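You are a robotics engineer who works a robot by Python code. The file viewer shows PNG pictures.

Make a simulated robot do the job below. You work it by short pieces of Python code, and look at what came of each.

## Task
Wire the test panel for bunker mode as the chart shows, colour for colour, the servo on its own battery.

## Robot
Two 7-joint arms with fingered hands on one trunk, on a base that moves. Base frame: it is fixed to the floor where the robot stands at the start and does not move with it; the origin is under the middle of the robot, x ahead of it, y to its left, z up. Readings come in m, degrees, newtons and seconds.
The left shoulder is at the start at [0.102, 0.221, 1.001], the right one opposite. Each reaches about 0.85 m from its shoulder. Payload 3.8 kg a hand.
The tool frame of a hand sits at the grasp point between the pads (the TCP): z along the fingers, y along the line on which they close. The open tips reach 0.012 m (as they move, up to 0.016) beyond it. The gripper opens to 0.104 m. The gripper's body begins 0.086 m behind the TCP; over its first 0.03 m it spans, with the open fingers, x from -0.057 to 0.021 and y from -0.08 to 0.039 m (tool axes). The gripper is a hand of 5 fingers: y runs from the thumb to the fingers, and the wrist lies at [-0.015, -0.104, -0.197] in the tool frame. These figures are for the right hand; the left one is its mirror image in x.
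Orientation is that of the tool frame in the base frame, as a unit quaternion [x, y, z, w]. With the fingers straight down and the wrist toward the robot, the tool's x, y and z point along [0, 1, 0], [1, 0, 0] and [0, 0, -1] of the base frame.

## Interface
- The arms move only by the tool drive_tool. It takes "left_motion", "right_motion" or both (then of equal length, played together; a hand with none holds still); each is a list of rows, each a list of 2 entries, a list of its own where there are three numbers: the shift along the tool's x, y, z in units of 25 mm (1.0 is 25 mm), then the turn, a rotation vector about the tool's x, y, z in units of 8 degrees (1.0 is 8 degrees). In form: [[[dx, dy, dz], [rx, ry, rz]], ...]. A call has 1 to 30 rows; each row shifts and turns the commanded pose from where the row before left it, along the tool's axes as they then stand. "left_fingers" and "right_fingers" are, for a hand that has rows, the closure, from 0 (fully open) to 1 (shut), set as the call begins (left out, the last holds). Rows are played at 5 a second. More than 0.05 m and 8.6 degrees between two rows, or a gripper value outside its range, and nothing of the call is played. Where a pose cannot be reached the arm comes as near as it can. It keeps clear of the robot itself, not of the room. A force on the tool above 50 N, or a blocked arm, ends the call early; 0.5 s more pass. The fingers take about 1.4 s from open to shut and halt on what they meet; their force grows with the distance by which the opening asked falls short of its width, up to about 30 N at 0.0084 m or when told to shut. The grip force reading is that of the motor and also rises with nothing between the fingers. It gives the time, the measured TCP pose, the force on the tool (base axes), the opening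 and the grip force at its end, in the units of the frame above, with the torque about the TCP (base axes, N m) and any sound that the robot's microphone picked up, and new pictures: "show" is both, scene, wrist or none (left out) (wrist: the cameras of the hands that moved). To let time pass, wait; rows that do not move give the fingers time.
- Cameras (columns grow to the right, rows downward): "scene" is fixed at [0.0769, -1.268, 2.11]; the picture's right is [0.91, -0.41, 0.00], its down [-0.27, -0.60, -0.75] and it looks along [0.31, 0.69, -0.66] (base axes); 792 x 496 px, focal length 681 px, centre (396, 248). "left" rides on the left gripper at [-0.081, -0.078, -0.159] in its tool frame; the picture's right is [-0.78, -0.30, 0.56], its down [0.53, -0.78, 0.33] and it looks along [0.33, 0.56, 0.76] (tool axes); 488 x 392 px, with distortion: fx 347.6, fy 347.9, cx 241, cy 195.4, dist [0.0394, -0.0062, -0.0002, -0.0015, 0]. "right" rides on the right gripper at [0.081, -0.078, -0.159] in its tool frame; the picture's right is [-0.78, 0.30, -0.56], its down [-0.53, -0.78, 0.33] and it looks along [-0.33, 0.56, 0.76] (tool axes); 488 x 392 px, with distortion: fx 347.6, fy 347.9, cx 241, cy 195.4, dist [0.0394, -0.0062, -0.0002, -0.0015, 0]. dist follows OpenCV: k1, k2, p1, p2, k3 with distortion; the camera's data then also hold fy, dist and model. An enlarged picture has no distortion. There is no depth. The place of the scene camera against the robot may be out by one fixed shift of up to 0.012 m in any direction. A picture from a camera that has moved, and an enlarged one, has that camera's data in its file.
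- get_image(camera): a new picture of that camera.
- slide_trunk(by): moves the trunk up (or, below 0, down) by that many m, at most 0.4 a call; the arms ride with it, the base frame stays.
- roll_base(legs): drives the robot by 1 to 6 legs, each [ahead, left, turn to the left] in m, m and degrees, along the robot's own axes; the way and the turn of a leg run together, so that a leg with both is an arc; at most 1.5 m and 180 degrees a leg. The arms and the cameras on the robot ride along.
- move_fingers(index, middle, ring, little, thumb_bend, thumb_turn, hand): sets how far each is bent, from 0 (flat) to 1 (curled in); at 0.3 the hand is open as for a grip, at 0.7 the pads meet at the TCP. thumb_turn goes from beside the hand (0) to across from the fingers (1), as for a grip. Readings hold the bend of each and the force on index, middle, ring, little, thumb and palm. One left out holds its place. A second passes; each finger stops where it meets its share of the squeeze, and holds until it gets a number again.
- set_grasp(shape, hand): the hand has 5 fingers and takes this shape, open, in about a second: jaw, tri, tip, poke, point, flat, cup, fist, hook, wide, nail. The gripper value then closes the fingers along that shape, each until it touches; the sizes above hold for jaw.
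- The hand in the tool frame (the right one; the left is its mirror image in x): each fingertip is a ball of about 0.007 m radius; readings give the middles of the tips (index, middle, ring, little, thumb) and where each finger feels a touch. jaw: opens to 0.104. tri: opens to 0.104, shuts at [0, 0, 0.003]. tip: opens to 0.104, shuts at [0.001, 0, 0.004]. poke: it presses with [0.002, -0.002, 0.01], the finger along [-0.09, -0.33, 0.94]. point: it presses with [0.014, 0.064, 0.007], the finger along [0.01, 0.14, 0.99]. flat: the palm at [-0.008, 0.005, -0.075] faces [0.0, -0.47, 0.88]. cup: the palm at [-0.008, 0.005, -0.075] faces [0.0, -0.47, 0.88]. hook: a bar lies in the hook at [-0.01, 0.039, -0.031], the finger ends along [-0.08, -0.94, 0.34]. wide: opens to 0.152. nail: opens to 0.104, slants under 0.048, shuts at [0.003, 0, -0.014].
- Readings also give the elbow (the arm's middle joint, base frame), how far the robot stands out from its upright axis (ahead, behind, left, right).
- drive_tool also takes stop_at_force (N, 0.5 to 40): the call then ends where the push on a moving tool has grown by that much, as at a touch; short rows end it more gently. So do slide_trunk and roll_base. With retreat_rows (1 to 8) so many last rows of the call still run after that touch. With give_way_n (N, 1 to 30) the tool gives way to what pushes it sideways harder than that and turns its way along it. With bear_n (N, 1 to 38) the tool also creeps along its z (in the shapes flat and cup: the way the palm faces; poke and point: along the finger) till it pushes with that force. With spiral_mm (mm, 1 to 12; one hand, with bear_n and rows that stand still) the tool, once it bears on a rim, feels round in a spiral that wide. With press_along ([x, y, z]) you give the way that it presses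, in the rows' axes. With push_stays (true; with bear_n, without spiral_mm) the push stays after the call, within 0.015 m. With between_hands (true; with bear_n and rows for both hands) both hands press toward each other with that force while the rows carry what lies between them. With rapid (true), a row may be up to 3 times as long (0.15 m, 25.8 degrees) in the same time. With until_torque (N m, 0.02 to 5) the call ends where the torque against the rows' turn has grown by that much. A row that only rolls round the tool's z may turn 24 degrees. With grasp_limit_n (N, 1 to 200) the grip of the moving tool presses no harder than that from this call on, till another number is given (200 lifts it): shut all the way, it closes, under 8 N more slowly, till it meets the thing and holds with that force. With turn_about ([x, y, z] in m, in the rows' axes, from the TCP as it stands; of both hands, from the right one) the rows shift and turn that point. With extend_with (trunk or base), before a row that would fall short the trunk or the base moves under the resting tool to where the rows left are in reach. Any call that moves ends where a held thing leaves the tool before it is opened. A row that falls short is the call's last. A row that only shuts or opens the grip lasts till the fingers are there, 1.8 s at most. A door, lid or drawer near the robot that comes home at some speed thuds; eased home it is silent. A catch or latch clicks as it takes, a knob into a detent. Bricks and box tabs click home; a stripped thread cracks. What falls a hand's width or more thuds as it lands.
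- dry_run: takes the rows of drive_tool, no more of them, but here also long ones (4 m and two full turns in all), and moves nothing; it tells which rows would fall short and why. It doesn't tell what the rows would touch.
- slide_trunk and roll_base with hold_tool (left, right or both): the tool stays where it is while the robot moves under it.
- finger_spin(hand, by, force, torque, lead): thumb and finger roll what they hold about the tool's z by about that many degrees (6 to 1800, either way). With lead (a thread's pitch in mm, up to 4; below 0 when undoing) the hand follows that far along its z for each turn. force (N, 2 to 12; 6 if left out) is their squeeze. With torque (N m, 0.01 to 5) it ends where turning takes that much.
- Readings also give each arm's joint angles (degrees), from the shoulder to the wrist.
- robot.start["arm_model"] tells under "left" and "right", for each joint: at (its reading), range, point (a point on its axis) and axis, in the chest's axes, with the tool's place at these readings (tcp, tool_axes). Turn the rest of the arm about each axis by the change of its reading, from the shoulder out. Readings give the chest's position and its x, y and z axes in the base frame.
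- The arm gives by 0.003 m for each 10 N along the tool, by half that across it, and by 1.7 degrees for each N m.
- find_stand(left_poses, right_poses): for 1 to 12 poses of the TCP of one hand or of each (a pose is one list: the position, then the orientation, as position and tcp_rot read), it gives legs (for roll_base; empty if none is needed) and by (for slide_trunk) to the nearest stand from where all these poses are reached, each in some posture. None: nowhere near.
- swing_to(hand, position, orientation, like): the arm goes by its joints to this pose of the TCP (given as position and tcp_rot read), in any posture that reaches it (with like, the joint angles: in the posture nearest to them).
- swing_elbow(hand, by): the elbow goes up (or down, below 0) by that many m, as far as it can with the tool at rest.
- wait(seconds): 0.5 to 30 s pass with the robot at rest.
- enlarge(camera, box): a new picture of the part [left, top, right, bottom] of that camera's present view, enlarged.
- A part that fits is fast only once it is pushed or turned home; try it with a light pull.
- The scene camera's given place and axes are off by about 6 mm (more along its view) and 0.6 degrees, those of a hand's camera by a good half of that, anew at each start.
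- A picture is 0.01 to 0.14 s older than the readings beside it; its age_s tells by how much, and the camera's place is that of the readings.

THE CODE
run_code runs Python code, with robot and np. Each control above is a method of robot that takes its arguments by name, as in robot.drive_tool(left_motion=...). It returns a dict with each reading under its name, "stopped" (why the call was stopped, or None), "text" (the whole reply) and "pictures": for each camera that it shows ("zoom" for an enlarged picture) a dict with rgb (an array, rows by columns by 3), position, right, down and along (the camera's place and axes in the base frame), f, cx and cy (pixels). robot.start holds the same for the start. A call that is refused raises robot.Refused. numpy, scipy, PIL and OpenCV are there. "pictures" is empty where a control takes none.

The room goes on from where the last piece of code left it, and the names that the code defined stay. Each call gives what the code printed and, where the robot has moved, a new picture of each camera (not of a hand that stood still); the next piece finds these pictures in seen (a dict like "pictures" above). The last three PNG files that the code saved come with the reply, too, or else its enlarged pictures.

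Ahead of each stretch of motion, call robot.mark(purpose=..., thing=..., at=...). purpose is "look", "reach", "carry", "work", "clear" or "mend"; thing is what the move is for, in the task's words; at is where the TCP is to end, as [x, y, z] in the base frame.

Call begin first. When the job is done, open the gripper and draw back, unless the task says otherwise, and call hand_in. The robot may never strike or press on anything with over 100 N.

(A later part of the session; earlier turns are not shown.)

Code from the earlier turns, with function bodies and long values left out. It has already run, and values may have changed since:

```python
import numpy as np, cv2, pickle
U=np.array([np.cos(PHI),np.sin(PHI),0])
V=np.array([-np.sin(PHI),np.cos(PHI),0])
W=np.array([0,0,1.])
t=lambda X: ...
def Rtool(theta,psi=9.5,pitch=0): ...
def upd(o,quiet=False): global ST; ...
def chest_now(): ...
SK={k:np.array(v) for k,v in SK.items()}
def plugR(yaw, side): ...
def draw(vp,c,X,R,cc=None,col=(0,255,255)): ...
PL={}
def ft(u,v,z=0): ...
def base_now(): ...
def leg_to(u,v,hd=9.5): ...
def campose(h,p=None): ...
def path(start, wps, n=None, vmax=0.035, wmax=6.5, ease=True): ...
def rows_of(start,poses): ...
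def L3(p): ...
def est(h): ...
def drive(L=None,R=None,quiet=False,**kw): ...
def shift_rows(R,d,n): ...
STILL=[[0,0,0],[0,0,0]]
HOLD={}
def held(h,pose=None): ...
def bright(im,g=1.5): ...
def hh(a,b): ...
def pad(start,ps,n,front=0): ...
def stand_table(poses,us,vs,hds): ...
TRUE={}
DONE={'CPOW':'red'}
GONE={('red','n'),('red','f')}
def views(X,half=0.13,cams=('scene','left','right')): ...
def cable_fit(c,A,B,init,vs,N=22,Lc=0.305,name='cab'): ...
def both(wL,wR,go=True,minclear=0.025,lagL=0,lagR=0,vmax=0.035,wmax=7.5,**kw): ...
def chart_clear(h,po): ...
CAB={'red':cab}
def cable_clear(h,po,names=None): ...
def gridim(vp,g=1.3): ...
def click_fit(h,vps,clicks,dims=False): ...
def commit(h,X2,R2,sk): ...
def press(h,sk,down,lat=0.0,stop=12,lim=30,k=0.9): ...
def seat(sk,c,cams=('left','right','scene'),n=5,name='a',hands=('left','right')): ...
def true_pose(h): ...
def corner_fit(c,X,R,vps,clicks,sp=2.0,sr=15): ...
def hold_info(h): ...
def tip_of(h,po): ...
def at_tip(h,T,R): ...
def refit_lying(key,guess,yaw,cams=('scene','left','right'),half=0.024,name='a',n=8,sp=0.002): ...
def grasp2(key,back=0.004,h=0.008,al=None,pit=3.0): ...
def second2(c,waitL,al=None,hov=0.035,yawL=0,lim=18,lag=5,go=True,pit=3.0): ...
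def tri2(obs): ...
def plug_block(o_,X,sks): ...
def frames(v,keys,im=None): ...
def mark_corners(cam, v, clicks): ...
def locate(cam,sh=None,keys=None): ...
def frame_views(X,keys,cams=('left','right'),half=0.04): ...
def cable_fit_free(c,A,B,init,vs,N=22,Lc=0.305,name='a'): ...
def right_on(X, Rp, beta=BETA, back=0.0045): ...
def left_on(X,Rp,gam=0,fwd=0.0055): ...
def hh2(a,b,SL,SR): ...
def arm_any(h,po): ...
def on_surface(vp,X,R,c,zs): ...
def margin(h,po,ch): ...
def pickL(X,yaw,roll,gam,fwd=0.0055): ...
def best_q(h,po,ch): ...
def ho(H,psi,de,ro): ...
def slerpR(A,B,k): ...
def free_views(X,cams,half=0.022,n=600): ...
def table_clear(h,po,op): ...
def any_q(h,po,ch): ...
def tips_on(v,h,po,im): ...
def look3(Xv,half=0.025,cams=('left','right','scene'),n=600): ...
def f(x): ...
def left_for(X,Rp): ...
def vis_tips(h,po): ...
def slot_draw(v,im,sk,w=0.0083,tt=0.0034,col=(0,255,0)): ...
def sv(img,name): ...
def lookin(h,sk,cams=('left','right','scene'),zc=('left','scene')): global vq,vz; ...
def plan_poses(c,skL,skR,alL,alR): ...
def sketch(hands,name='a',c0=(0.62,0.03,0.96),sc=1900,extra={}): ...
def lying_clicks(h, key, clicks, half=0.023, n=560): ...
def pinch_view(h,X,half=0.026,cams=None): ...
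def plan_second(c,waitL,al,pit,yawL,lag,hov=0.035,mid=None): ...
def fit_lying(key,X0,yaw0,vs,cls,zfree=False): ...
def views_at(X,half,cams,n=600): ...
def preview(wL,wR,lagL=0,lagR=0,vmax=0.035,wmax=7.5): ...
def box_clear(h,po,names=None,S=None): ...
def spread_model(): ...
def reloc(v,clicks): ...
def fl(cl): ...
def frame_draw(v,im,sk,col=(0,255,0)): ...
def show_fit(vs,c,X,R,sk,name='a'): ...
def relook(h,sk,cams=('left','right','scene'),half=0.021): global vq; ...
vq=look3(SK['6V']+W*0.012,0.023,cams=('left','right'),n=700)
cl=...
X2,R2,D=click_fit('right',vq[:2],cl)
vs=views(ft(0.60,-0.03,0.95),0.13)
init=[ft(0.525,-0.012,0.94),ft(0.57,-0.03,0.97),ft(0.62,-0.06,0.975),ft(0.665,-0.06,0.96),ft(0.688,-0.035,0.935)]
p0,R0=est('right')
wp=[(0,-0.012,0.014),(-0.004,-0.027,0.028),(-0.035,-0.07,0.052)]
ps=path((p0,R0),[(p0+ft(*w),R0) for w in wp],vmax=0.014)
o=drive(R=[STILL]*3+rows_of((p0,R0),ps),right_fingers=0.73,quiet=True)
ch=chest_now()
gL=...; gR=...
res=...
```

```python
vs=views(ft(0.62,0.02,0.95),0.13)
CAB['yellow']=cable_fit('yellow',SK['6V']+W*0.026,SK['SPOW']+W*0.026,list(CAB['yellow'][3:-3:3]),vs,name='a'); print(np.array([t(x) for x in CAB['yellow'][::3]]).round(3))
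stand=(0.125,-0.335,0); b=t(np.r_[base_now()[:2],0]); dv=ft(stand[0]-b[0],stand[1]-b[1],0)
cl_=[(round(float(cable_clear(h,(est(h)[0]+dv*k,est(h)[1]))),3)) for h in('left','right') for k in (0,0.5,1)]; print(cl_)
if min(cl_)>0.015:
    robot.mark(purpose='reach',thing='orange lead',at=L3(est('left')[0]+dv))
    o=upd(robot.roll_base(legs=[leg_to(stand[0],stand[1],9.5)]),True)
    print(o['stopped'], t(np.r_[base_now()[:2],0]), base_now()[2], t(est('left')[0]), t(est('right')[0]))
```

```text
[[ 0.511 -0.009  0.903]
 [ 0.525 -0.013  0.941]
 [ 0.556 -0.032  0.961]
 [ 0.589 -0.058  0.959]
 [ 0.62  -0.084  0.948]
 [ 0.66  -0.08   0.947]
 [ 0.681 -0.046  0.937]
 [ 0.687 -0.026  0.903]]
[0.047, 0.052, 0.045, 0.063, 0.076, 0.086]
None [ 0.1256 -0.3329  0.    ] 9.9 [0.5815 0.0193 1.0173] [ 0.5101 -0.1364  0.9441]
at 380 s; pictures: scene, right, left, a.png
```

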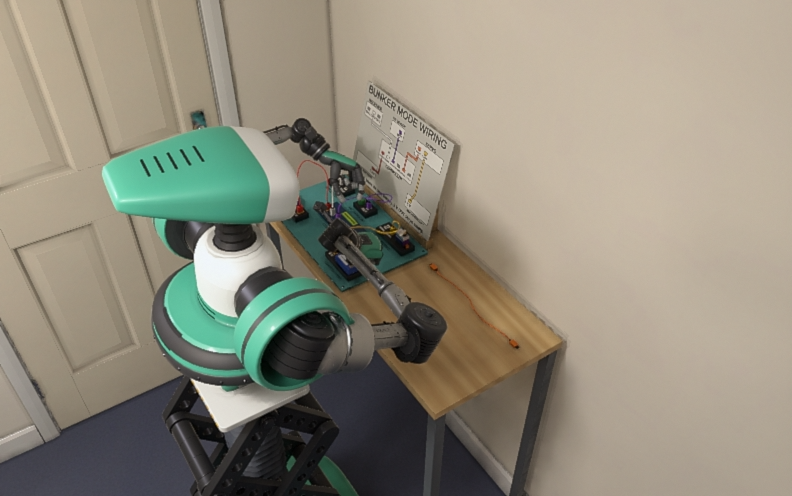

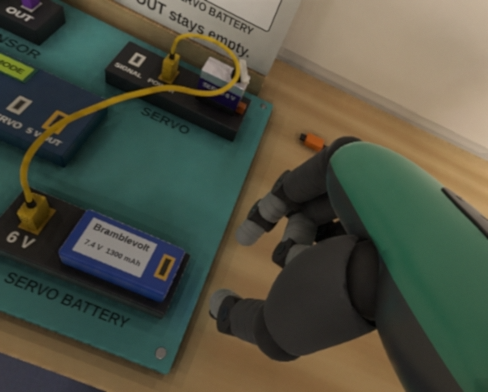

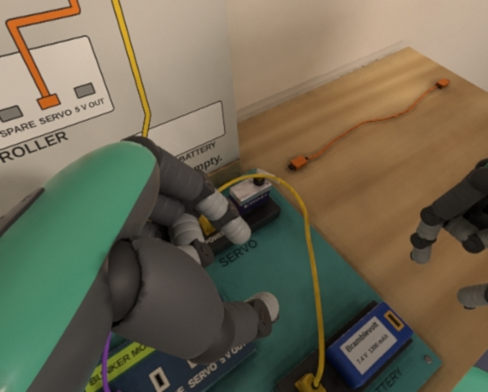

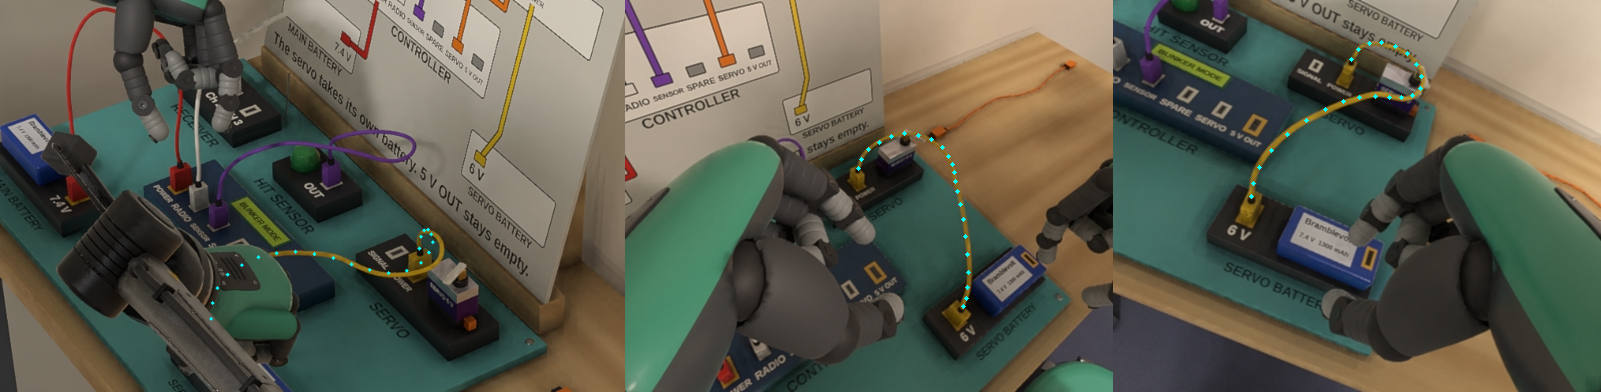

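```python
for key,cams,nm in ((('orange','n'),('scene','left'),'b'),(('orange','f'),('scene','left'),'c')):
    X,yaw,_=refit_lying(key,PL[key][0],PL[key][1],cams=cams,name=nm,n=5,sp=0.001,half=0.02); print(' was',t(PL[key][0]).round(4),PL[key][1])
key=('orange','n'); gp,gR=grasp2(key,al=54,pit=0,back=0.004); sL=est('left'); sR=est('right')
wR=[(ft(0.57,-0.30,0.99),Rtool(-8)),(ft(0.705,-0.53,1.01),Rtool(12))]
wL=[(ft(0.62,-0.08,1.02),slerpR(sL[1],gR,0.3)),(gp+W*0.10+V*0.02-U*0.02,slerpR(sL[1],gR,0.68)),(gp+W*0.035,gR)]
A_,B_=preview(wL,wR,lagL=3)
both(wL,wR,lagL=3,go=False)
```

```text
scores [339, 339, 338, 227, 80]
('orange', 'n') [ 0.7128 -0.1871  0.8525] yaw 9.7 pitch -0.1 roll 0.6
 was [ 0.7121 -0.1881  0.854 ] 9.67363009340935
scores [354, 354, 354, 354, 353]
('orange', 'f') [ 0.7119 -0.5176  0.853 ] yaw 10.3 pitch -0.5 roll 0.3
 was [ 0.7114 -0.5184  0.854 ] 9.423244877585397
clear [0.153, 0.161, 0.174, 0.189, 0.197, 0.181, 0.154, 0.126, 0.096, 0.07, 0.046, 0.031, 0.028, 0.04, 0.036, 0.04, 0.052, 0.067, 0.079, 0.083]
apart [0.188, 0.194, 0.205, 0.218, 0.229, 0.234, 0.235, 0.235, 0.235, 0.24, 0.245, 0.251, 0.257, 0.265, 0.286, 0.308, 0.328, 0.342, 0.351, 0.354]
L cab [0.043, 0.043, 0.043, 0.043, 0.044, 0.051, 0.049, 0.05, 0.054, 0.049, 0.045, 0.051, 0.066, 0.084, 0.09, 0.097, 0.107, 0.114, 0.12, 0.121]
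R cab [0.087, 0.093, 0.103, 0.119, 0.138, 0.158, 0.18, 0.202, 0.224, 0.246, 0.269, 0.293, 0.304, 0.314, 0.325, 0.336, 0.347, 0.356, 0.361, 0.363]
L box [0.129, 0.129, 0.129, 0.128, 0.121, 0.11, 0.099, 0.093, 0.086, 0.07, 0.06, 0.058, 0.061, 0.071, 0.07, 0.068, 0.054, 0.043, 0.037, 0.035]
R box [0.046, 0.054, 0.068, 0.089, 0.104, 0.111, 0.118, 0.125, 0.129, 0.131, 0.133, 0.135, 0.138, 0.14, 0.142, 0.144, 0.146, 0.147, 0.148, 0.148]
20 rows; hands clear 0.028; apart 0.188..0.354; chart 0.071 0.095; every row is in reach
NOT MOVED
at 380 s; pictures: scene, b.png, c.png
```

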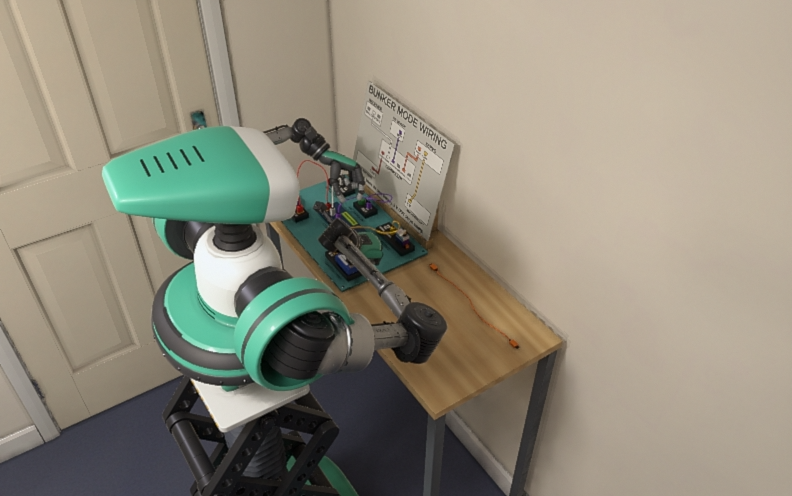

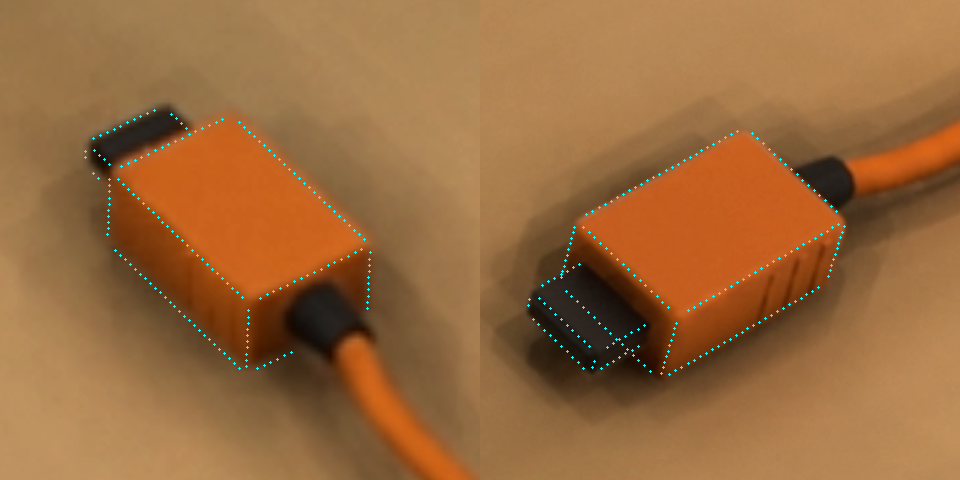

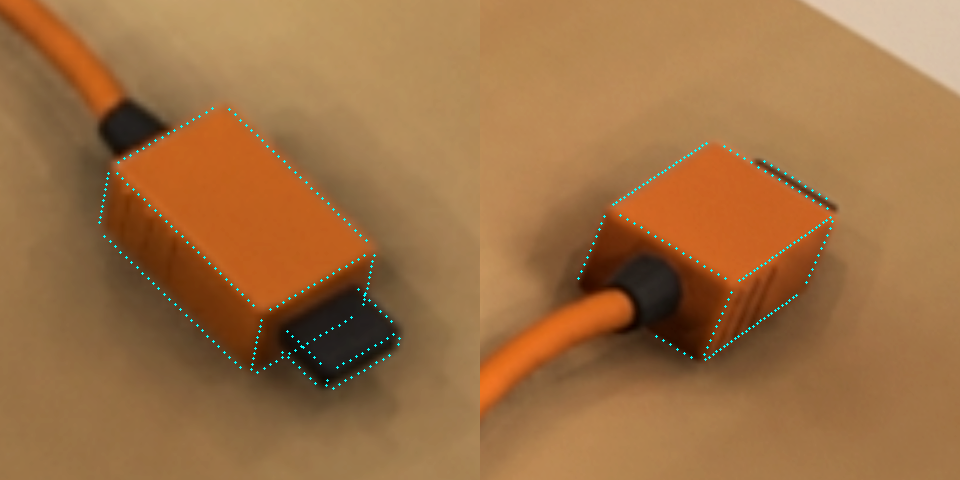

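```python
def both2(wL,wR,lagL=0,lagR=0,vL=0.035,vR=0.035,wmax=7.5,go=True,minclear=0.03,mincab=None,**kw):
    sL=est('left'); sR=est('right'); pl=path(sL,wL,vmax=vL,wmax=wmax); pr=path(sR,wR,vmax=vR,wmax=wmax); n=max(len(pl)+lagL,len(pr)+lagR)
    A=pad(sL,pl,n,lagL); B=pad(sR,pr,n,lagR); cl=min(hh(a,b) for a,b in zip(A,B)); ds=[np.linalg.norm(a[0]-b[0]) for a,b in zip(A,B)]
    cc=min(chart_clear('left',a) for a in A),min(chart_clear('right',b) for b in B); cb=min(cable_clear('left',a) for a in A),min(cable_clear('right',b) for b in B); bx=min(box_clear('left',a) for a in A[1:]),min(box_clear('right',b) for b in B[1:])
    m=dict(left_motion=rows_of(sL,A),right_motion=rows_of(sR,B)); d=robot.dry_run(**m)['text']
    print(n,'rows; hands %.3f; apart %.3f..%.3f; chart %.3f %.3f; cables %.3f %.3f; boxes %.3f %.3f;'%(cl,min(ds),max(ds),*cc,*cb,*bx),d.split('\n')[0])
    if go and d.startswith('every') and cl>minclear and min(cc)>0.004 and (mincab is None or min(cb)>mincab): return drive(L=m['left_motion'],R=m['right_motion'],**kw)
    print('NOT MOVED')
robot.mark(purpose='reach',thing='orange lead, near plug',at=L3(gp))
o=both2(wL,wR,lagL=2,mincab=0.02,left_fingers=0.72,right_fingers=0.72)
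if o:
    X,yaw=PL[key]; vp=views_at(X,0.02,('left',),700)[0]; sv(np.hstack([gridim(vp,1.3),bright(draw(vp,'orange',X,plugR(yaw,'n')),1.3)]),'a')
```

```text
19 rows; hands 0.035; apart 0.189..0.354; chart 0.071 0.095; cables 0.043 0.088; boxes 0.035 0.058; every row is in reach
t 383.8 stopped None
  left p [0.736, -0.0766, 0.8952] F [1.0, -0.1, -0.7] T [0.01, 0.01, -0.01] w 0.0277 gf 0.1 ff [0.0, 0.0, 0.1, 0.0, 0.1, 0.1]
     q [62.5, 6.9, -82.9, 60.0, 1.7, -94.1, 39.5] elbow(t) [ 0.4  -0.1   1.11] tips [-0.0001, 0.022, 0.0038] [0.0, -0.0236, 0.0023]
  right p [0.7818, -0.4064, 1.0089] F [-0.9, -0.2, -0.6] T [-0.01, -0.01, -0.01] w 0.0293 gf 0.0 ff [0.0, 0.0, 0.1, 0.0, 0.0, 0.0]
     q [77.1, 44.8, -77.5, 96.6, 43.5, -77.3, 50.0] elbow(t) [ 0.37 -0.74  1.2 ] tips [0.0001, 0.0221, 0.0034] [0.0002, -0.0231, 0.003]
  extra {"left joints allow a turn about the tool's z of": [80.0, -40.0], "right joints allow a turn about the tool's z of": [120.0, -120.0]}
at 384 s; pictures: scene, right, left, a.png
```

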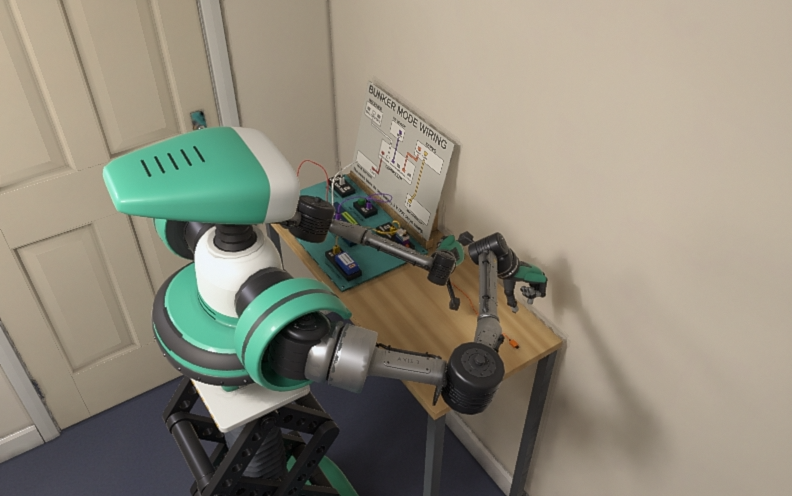

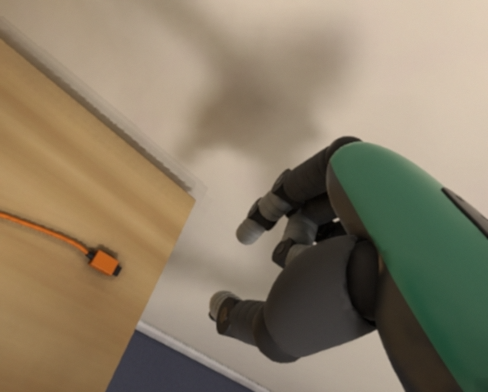

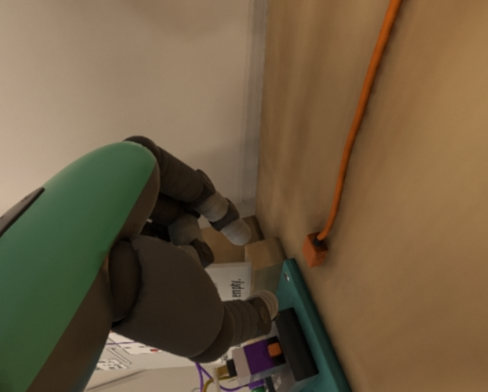

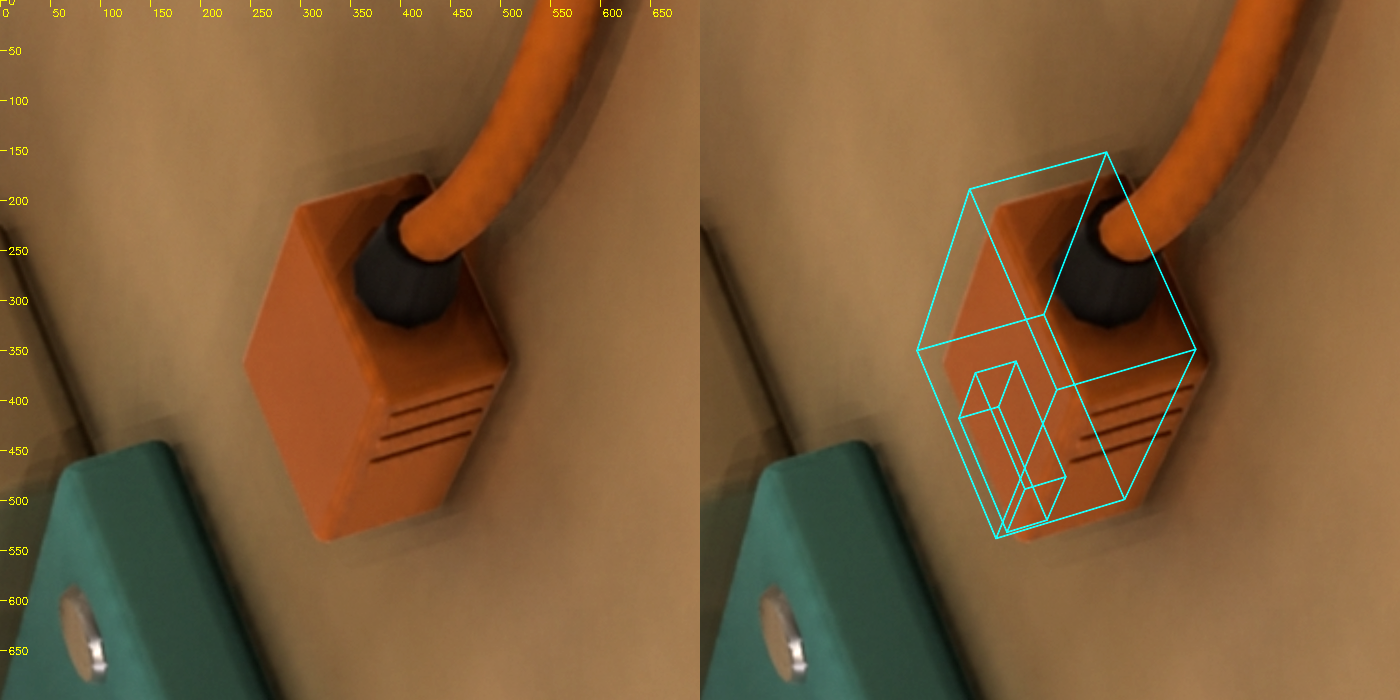

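```python
Xr,yr=fit_lying(key,PL[key][0],PL[key][1],[vp],[{(-1,-1,1):(295,207),(-1,1,1):(380,396),(1,-1,1):(243,362),(1,1,1):(322,543),(-1,1,-1):(511,360),(-1,-1,-1):(425,172),(1,1,-1):(441,507)}],True)
d=Xr-PL[key][0]; PL[key]=(PL[key][0],(yr+9.7)/2)
gp,gR=grasp2(key,al=54,pit=0,back=0.0028)
s=campose('left'); g=(gp+d-W*0.003,gR)
robot.mark(purpose='reach',thing='orange lead, near plug',at=L3(g[0]))
ps=path(s,[(g[0]+W*0.006,gR)],vmax=0.012)+path((g[0]+W*0.006,gR),[g],n=4,ease=False)
o=drive(L=rows_of(s,ps),stop_at_force=3)
pinch_view('left',PL[key][0],cams=('left',))
```

```text
shift mm [-0.7  0.7 -1.2] yaw 9.9 rms 0.07
t 386.7 stopped stopped in row 9 (left hand): the force on the tool changed by as much as was asked; the commanded pose now lies on the row's line, as far along as the tool got
  left p [0.7347, -0.0731, 0.8601] F [-1.0, 0.0, 0.3] T [0.0, -0.03, -0.01] w 0.032 gf 0.1 ff [0.2, 0.1, 0.1, 0.0, 0.6, 0.0]
     q [59.8, 4.0, -83.7, 52.7, -0.1, -89.4, 42.0] elbow(t) [ 0.39 -0.12  1.09] tips [-0.0001, 0.0211, 0.003] [0.001, -0.0228, 0.0032]
  extra {'left_touch': [None, None, None, None, [-0.0031, -0.0259, 0.0117]], "left joints allow a turn about the tool's z of": [80.0, -30.0], 'stopped in row 9 (left hand)': "the force on the tool changed by as much as was asked; the commanded pose now lies on the row's line, as far along as the tool got"}
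at 387 s; pictures: scene, left, a.png
```

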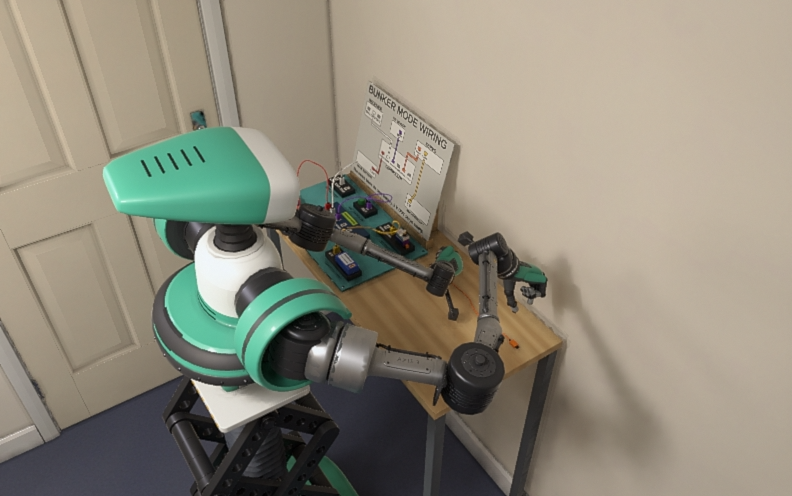

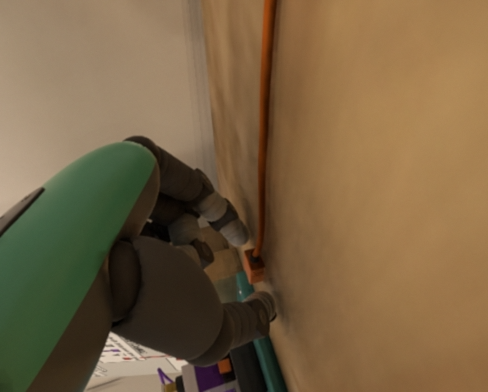

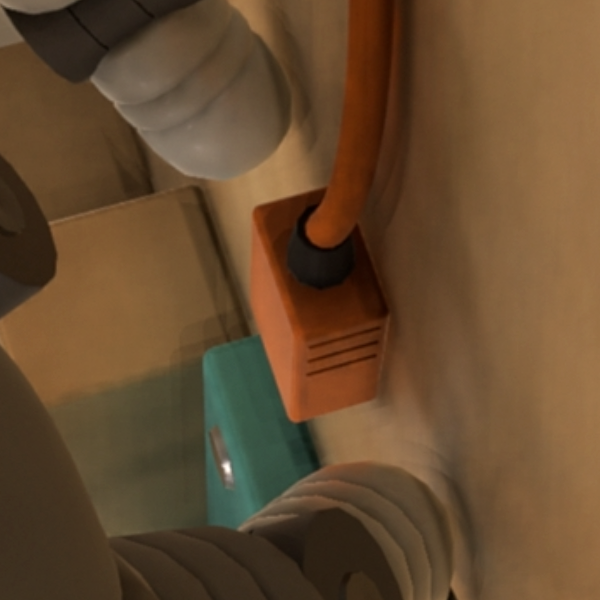

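```python
R_=est('left')[1]
o=drive(L=shift_rows(R_,-W*0.002+U*0.0005,2)+[STILL]*4,left_fingers=1.0,grasp_limit_n=9)
pinch_view('left',PL[key][0],cams=('left',))
```

```text
t 388.3 stopped None
  left p [0.7365, -0.075, 0.8597] F [2.5, 0.6, 6.5] T [0.09, -0.16, -0.02] w 0.0042 gf 8.9 ff [14.6, 0.0, 0.1, 0.0, 8.1, 0.0]
     q [59.8, 3.6, -83.8, 52.2, -0.5, -89.2, 42.2] elbow(t) [ 0.39 -0.12  1.09] tips [-0.0001, 0.0123, 0.005] [-0.0007, -0.0107, 0.0024]
  extra {'left_mean force': [1.94, 0.19, 6.05], 'left_touch': [[-0.0021, 0.0114, 0.0091], None, None, None, [0.0001, -0.0049, 0.003]], 'right_mean force': [0.07, -0.13, -0.01], "left joints allow a turn about the tool's z of": [80.0, -30.0]}
at 388 s; pictures: scene, left, a.png
```

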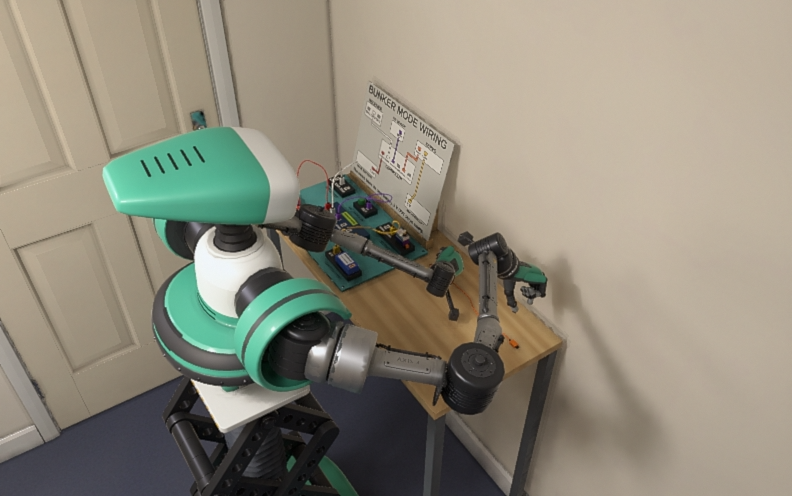

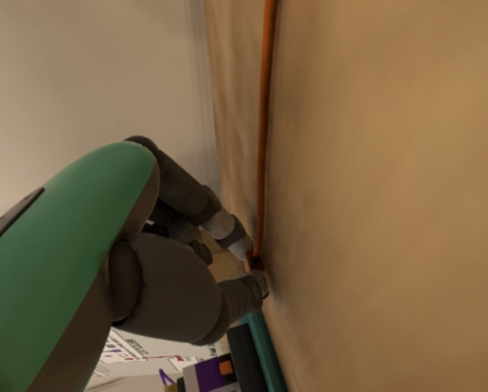

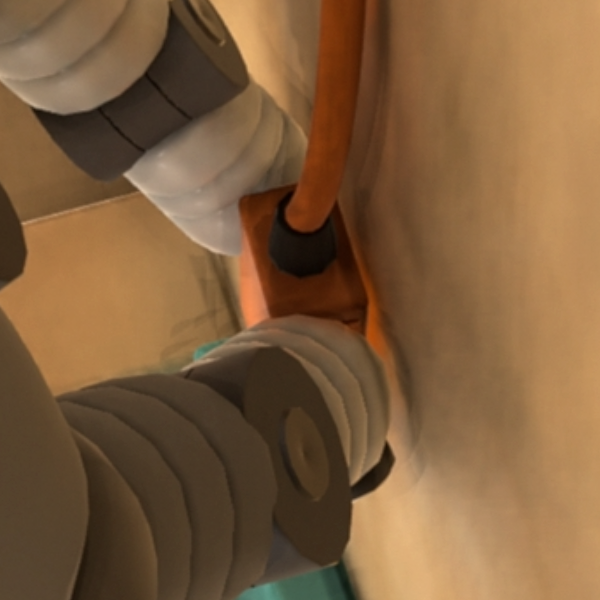

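```python
p_,R_=campose('left'); Xp=PL[key][0]+d+ft(0.0012,0,0)
HOLD['left']=dict(c='orange',p=R_.T@(Xp-p_),R=R_.T@plugR(9.8,'n')); GONE.add(key); print(HOLD['left']['p']); hold_info('left')
sL,sR,A_,B_,cl,fin=plan_second('orange',ft(0.70,-0.24,0.93),55,0,0,9,mid=(ft(0.708,-0.20,0.895),0.55)); print(cl,fin,min(chart_clear('left',a) for a in A_))
dr=robot.dry_run(left_motion=rows_of(sL,A_),right_motion=rows_of(sR,B_))['text']; print(dr.split('\n')[0])
if dr.startswith('every') and min(cl)>0.03:
    robot.mark(purpose='reach',thing='orange lead, far plug',at=L3(grasp2(('orange','f'),al=55,pit=0)[0]))
    o=drive(L=rows_of(sL,A_),R=rows_of(sR,B_))
    key=('orange','f'); vs=views_at(PL[key][0]+V*0.003,0.024,('scene','right'),700); vl=views_at(held('left')[1],0.02,('left','scene'),700)
    sv(np.vstack([np.hstack([gridim(v,1.3) for v in vs]),np.hstack([gridim(v,1.2) for v in vl])]),'a')
```

```text
[-0.0008 -0.0013  0.0103]
left axis from tool z 35.7 deg, toward y -0.1; width skew x -0.3 z 0.4; pinch in plug (mm) [-4.9 -0.2  4.6]
[0.113, 0.105, 0.095, 0.088, 0.088, 0.094, 0.107, 0.103, 0.102, 0.096, 0.081, 0.072, 0.076, 0.09, 0.108, 0.094, 0.075, 0.067, 0.065] 0.0716924880803346 0.08630462326642253
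every row is in reach
t 392.5 stopped None
  left p [0.7305, -0.1183, 0.9288] F [-0.1, -0.6, -0.6] T [0.01, -0.05, -0.03] w 0.0029 gf 3.9 ff [5.5, 0.0, 0.0, 0.0, 5.5, 0.1]
     q [39.3, 37.2, -43.4, 89.6, 55.3, -46.3, 43.7] elbow(t) [0.31 0.05 1.06] tips [-0.0006, 0.0099, 0.0049] [-0.0012, -0.013, 0.0044]
  right p [0.789, -0.3888, 0.8938] F [-0.1, 0.0, 0.2] T [-0.06, -0.04, 0.05] w 0.0293 gf 0.1 ff [0.1, 0.0, 0.0, 0.0, 0.0, 0.1]
     q [72.6, 14.2, -100.8, 66.5, 17.8, -92.1, 48.7] elbow(t) [ 0.42 -0.6   1.15] tips [0.0001, 0.0221, 0.0034] [0.0002, -0.0231, 0.003]
  extra {'left_touch': [[-0.0013, 0.006, 0.0053], None, None, None, [-0.0004, -0.0068, 0.0041]], "left joints allow a turn about the tool's z of": [90.0, -120.0], "right joints allow a turn about the tool's z of": [50.0, -90.0]}
at 393 s; pictures: scene, right, left, a.png
```

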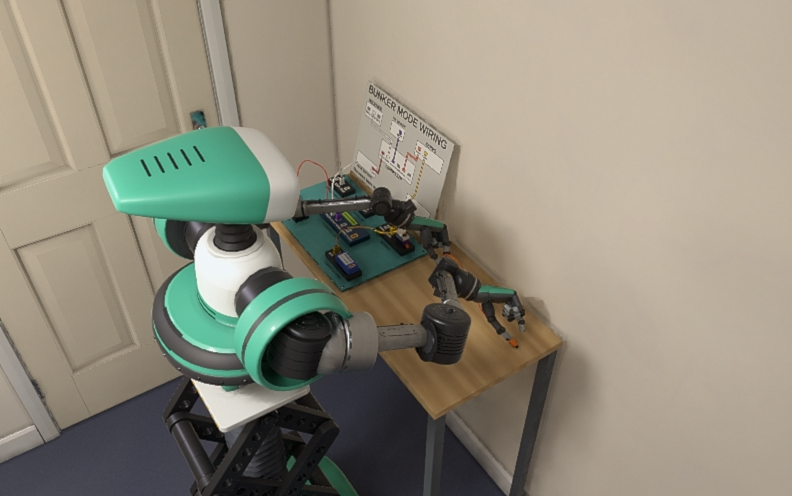

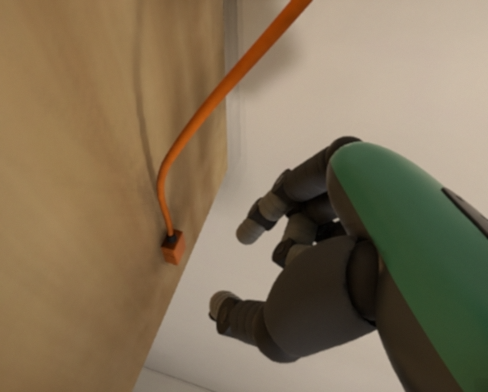

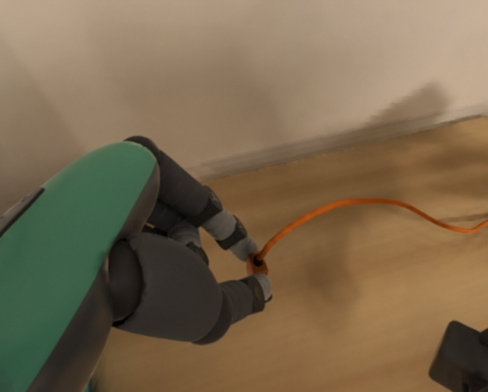

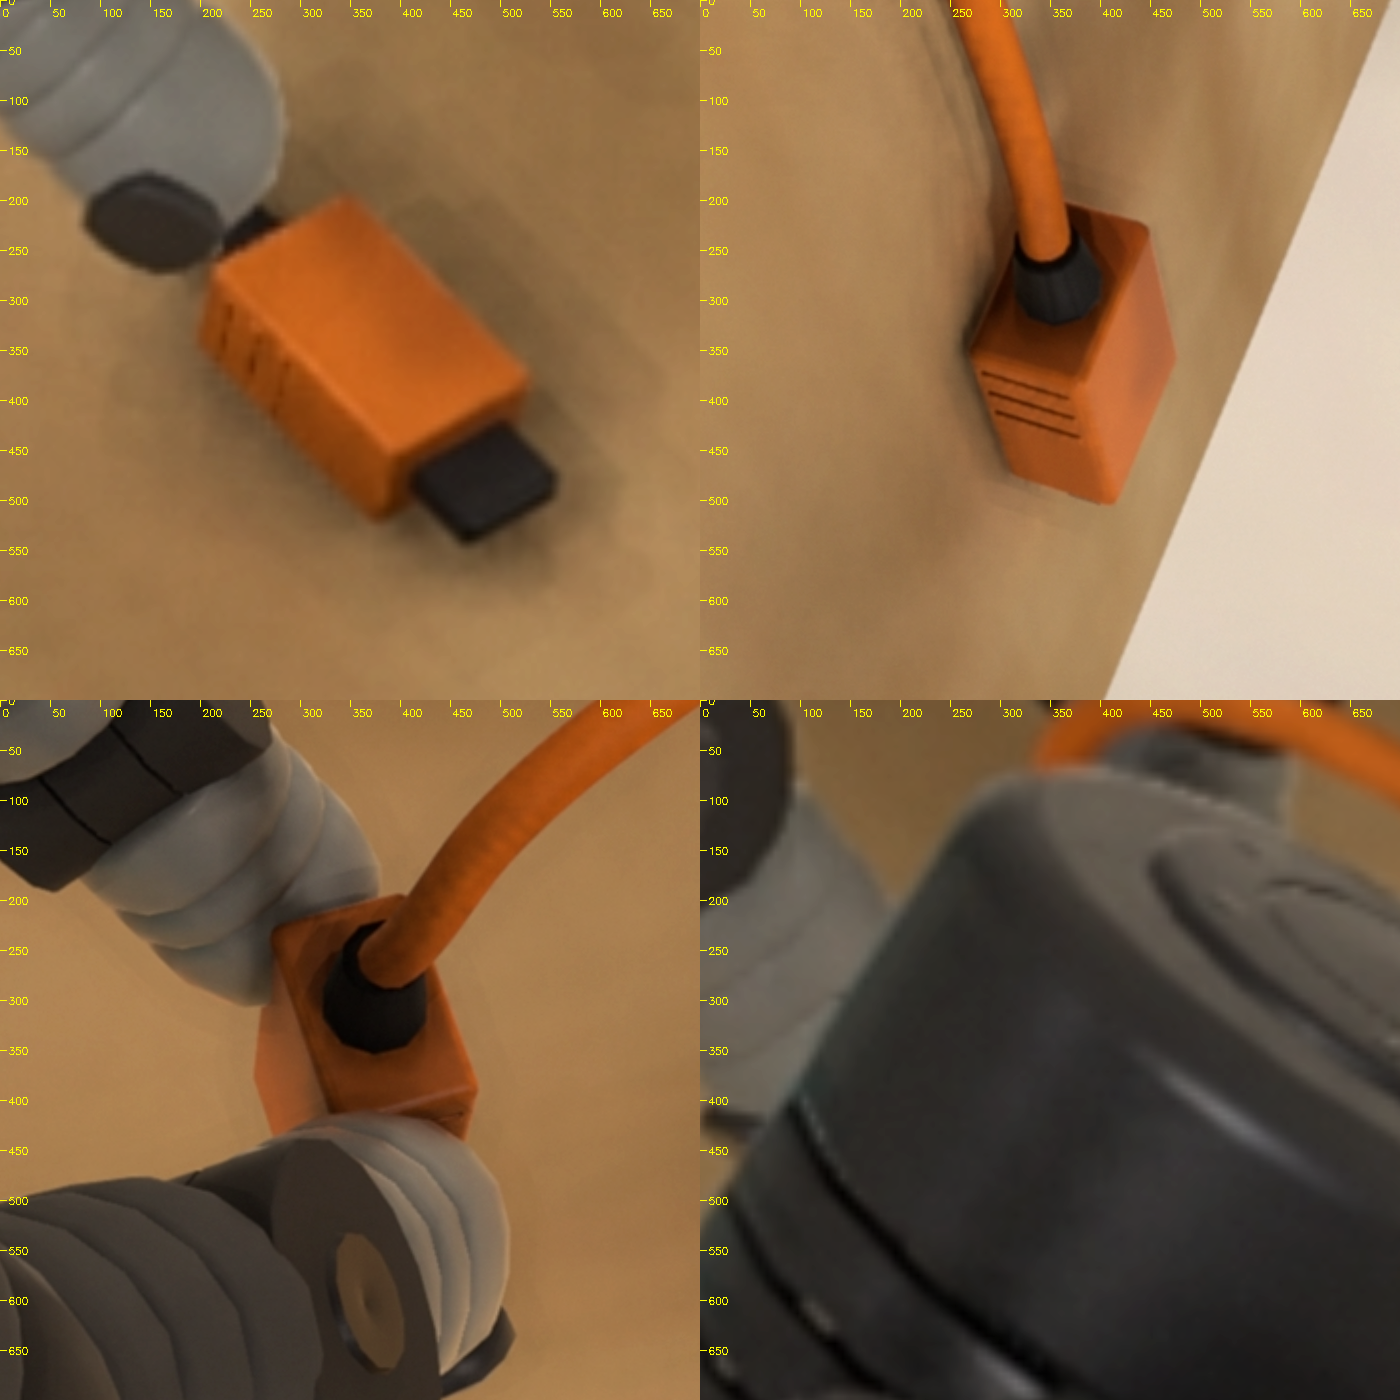

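```python
cls=[{(-1,-1,1):(214,265),(-1,1,1):(347,194),(1,1,1):(532,378),(1,-1,1):(389,453),(1,-1,-1):(378,524),(-1,-1,-1):(198,338)},
     {(-1,1,1):(447,225),(-1,-1,1):(380,381),(1,-1,1):(412,506),(1,1,1):(477,357),(-1,-1,-1):(270,352),(1,-1,-1):(310,475)}]
X6,R6=corner_fit('orange',PL[key][0]+V*0.003,plugR(9.5,'f'),vs,cls,sp=3,sr=10)
w=R6[:,1]; y6=np.degrees(np.arctan2(w[1],w[0])); print(t(X6).round(4),'yaw',y6.round(1),'pitch',np.degrees(R6[2,0]).round(1),'roll',np.degrees(w[2]).round(1))
sv(np.hstack([bright(draw(v,'orange',X6,R6),1.2) for v in vs]),'b')
PL[key]=(np.array([X6[0],X6[1],0.854]),y6)
gp,gR=grasp2(key,al=55,pit=0,back=0.0045)
s=campose('right'); g=(gp-W*0.0025,gR)
robot.mark(purpose='reach',thing='orange lead, far plug',at=L3(g[0]))
ps=path(s,[(g[0]+W*0.005,gR)],vmax=0.012)+path((g[0]+W*0.005,gR),[g],n=3,ease=False)
o=drive(R=rows_of(s,ps),stop_at_force=2.5)
pinch_view('right',PL[key][0])
```

```text
click rms mm 0.51
[ 0.7118 -0.5167  0.855 ] yaw 9.0 pitch -1.5 roll 0.2
t 395.3 stopped stopped in row 8 (right hand): the force on the tool changed by as much as was asked; the commanded pose now lies on the row's line, as far along as the tool got
  right p [0.7866, -0.3845, 0.8586] F [-0.1, -0.4, 2.0] T [-0.03, -0.04, 0.01] w 0.0288 gf 0.0 ff [0.6, 0.0, 0.0, 0.0, 1.1, 0.0]
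     q [68.9, 10.0, -101.1, 58.5, 16.1, -88.6, 50.2] elbow(t) [ 0.41 -0.57  1.13] tips [0.0001, 0.0221, 0.0034] [-0.0011, -0.0223, 0.0029]
  extra {'left_touch': [[-0.0007, 0.0059, 0.0047], None, None, None, [-0.0002, -0.0067, 0.003]], 'right_touch': [[0.003, 0.0236, 0.0121], None, None, None, [0.0032, -0.026, 0.012]], "right joints allow a turn about the tool's z of": [30.0, -80.0], 'stopped in row 8 (right hand)': "the force on the tool changed by as much as was asked; the commanded pose now lies on the row's line, as far along as the tool got"}
at 395 s; pictures: scene, right, b.png, a.png
```

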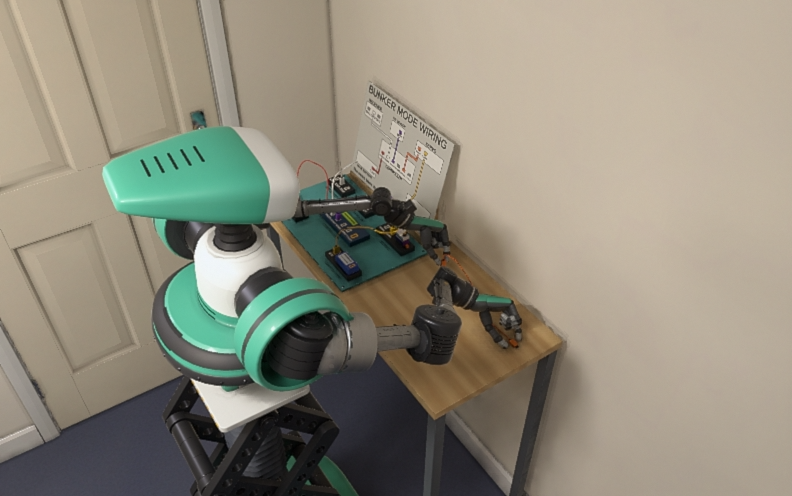

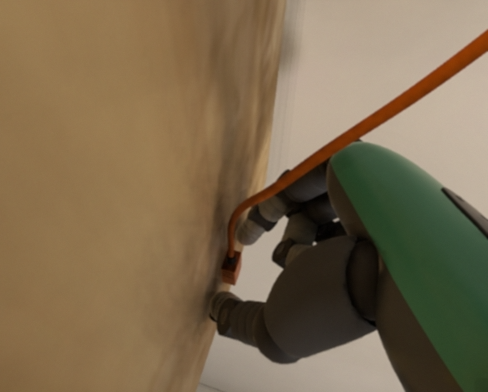

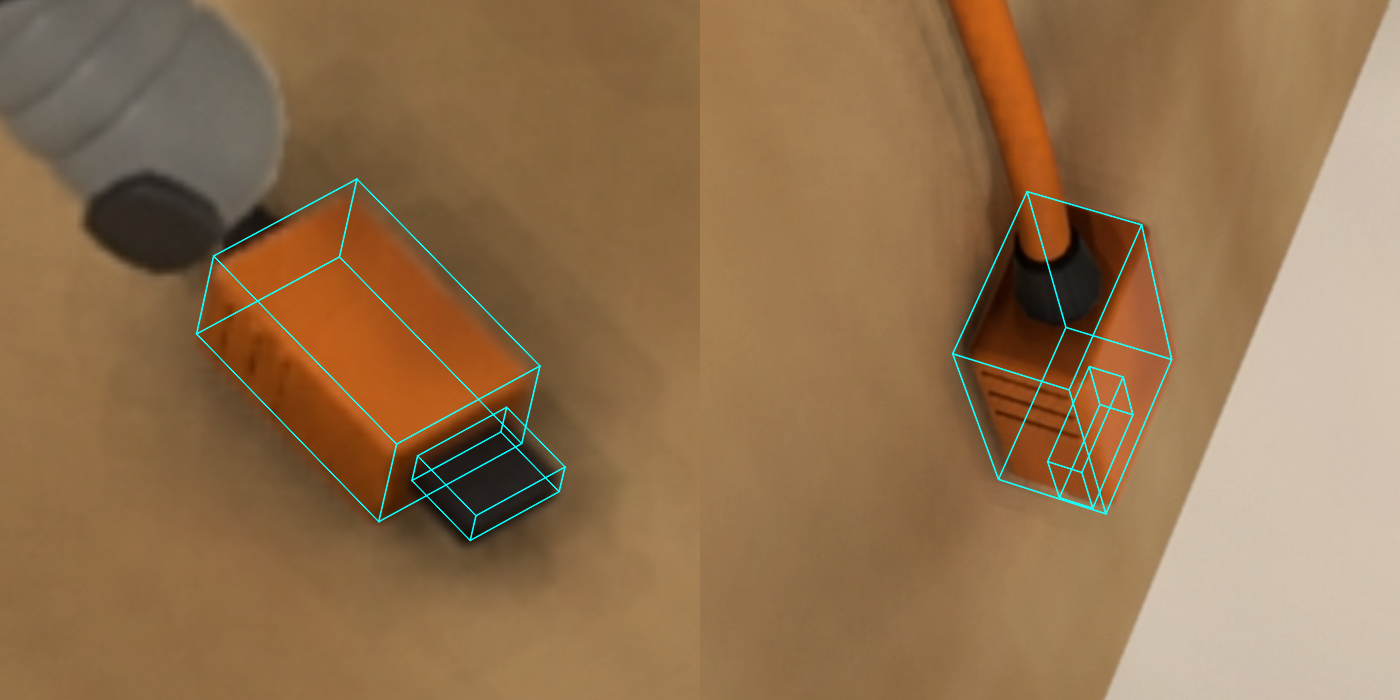

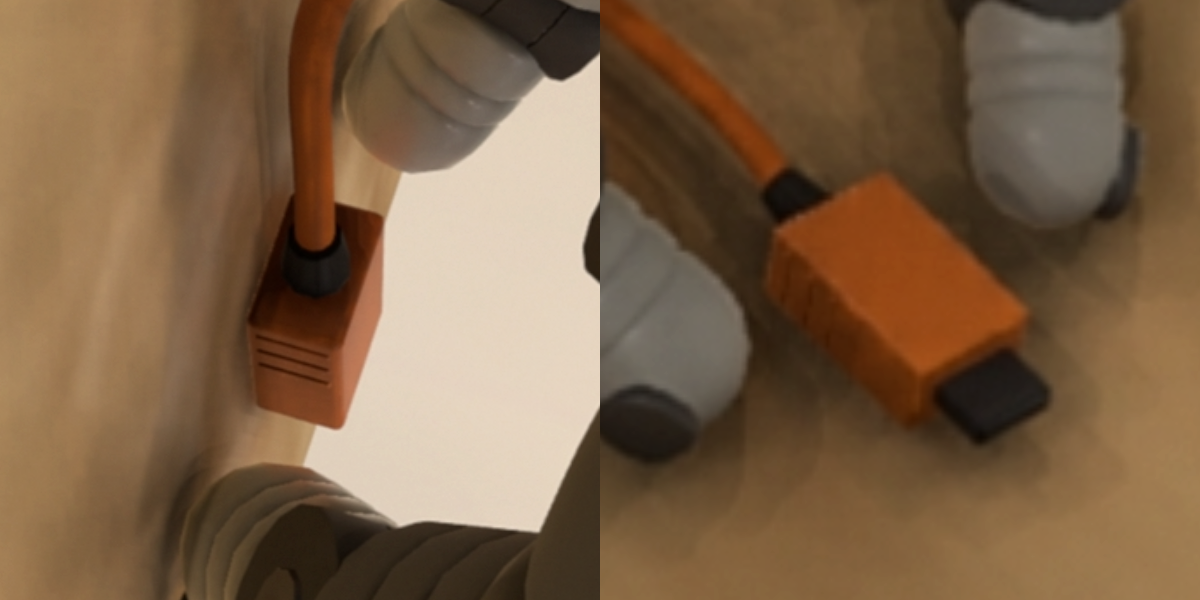

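```python
R_=est('right')[1]
o=drive(R=shift_rows(R_,-W*0.001,2)+[STILL]*4,right_fingers=1.0,grasp_limit_n=9)
pinch_view('right',PL[key][0])
```

```text
t 397.0 stopped None
  right p [0.7866, -0.3842, 0.8615] F [2.2, 0.3, 5.1] T [-0.04, -0.12, 0.01] w 0.0039 gf 9.3 ff [14.0, 0.1, 0.0, 0.1, 8.5, 0.0]
     q [68.9, 10.4, -101.2, 59.2, 15.8, -89.0, 50.6] elbow(t) [ 0.41 -0.58  1.13] tips [0.0009, 0.011, 0.005] [-0.0006, -0.0109, 0.0026]
  extra {'left_mean force': [0.16, 0.01, -0.09], 'left_touch': [[-0.0012, 0.0064, 0.0048], None, None, None, [-0.0005, -0.0073, 0.0038]], 'right_mean force': [1.57, 0.2, 4.4], 'right_touch': [[0.0012, 0.01, 0.0077], None, None, None, [0.0, -0.0063, 0.0029]], "right joints allow a turn about the tool's z of": [30.0, -80.0]}
at 397 s; pictures: scene, right, a.png
```

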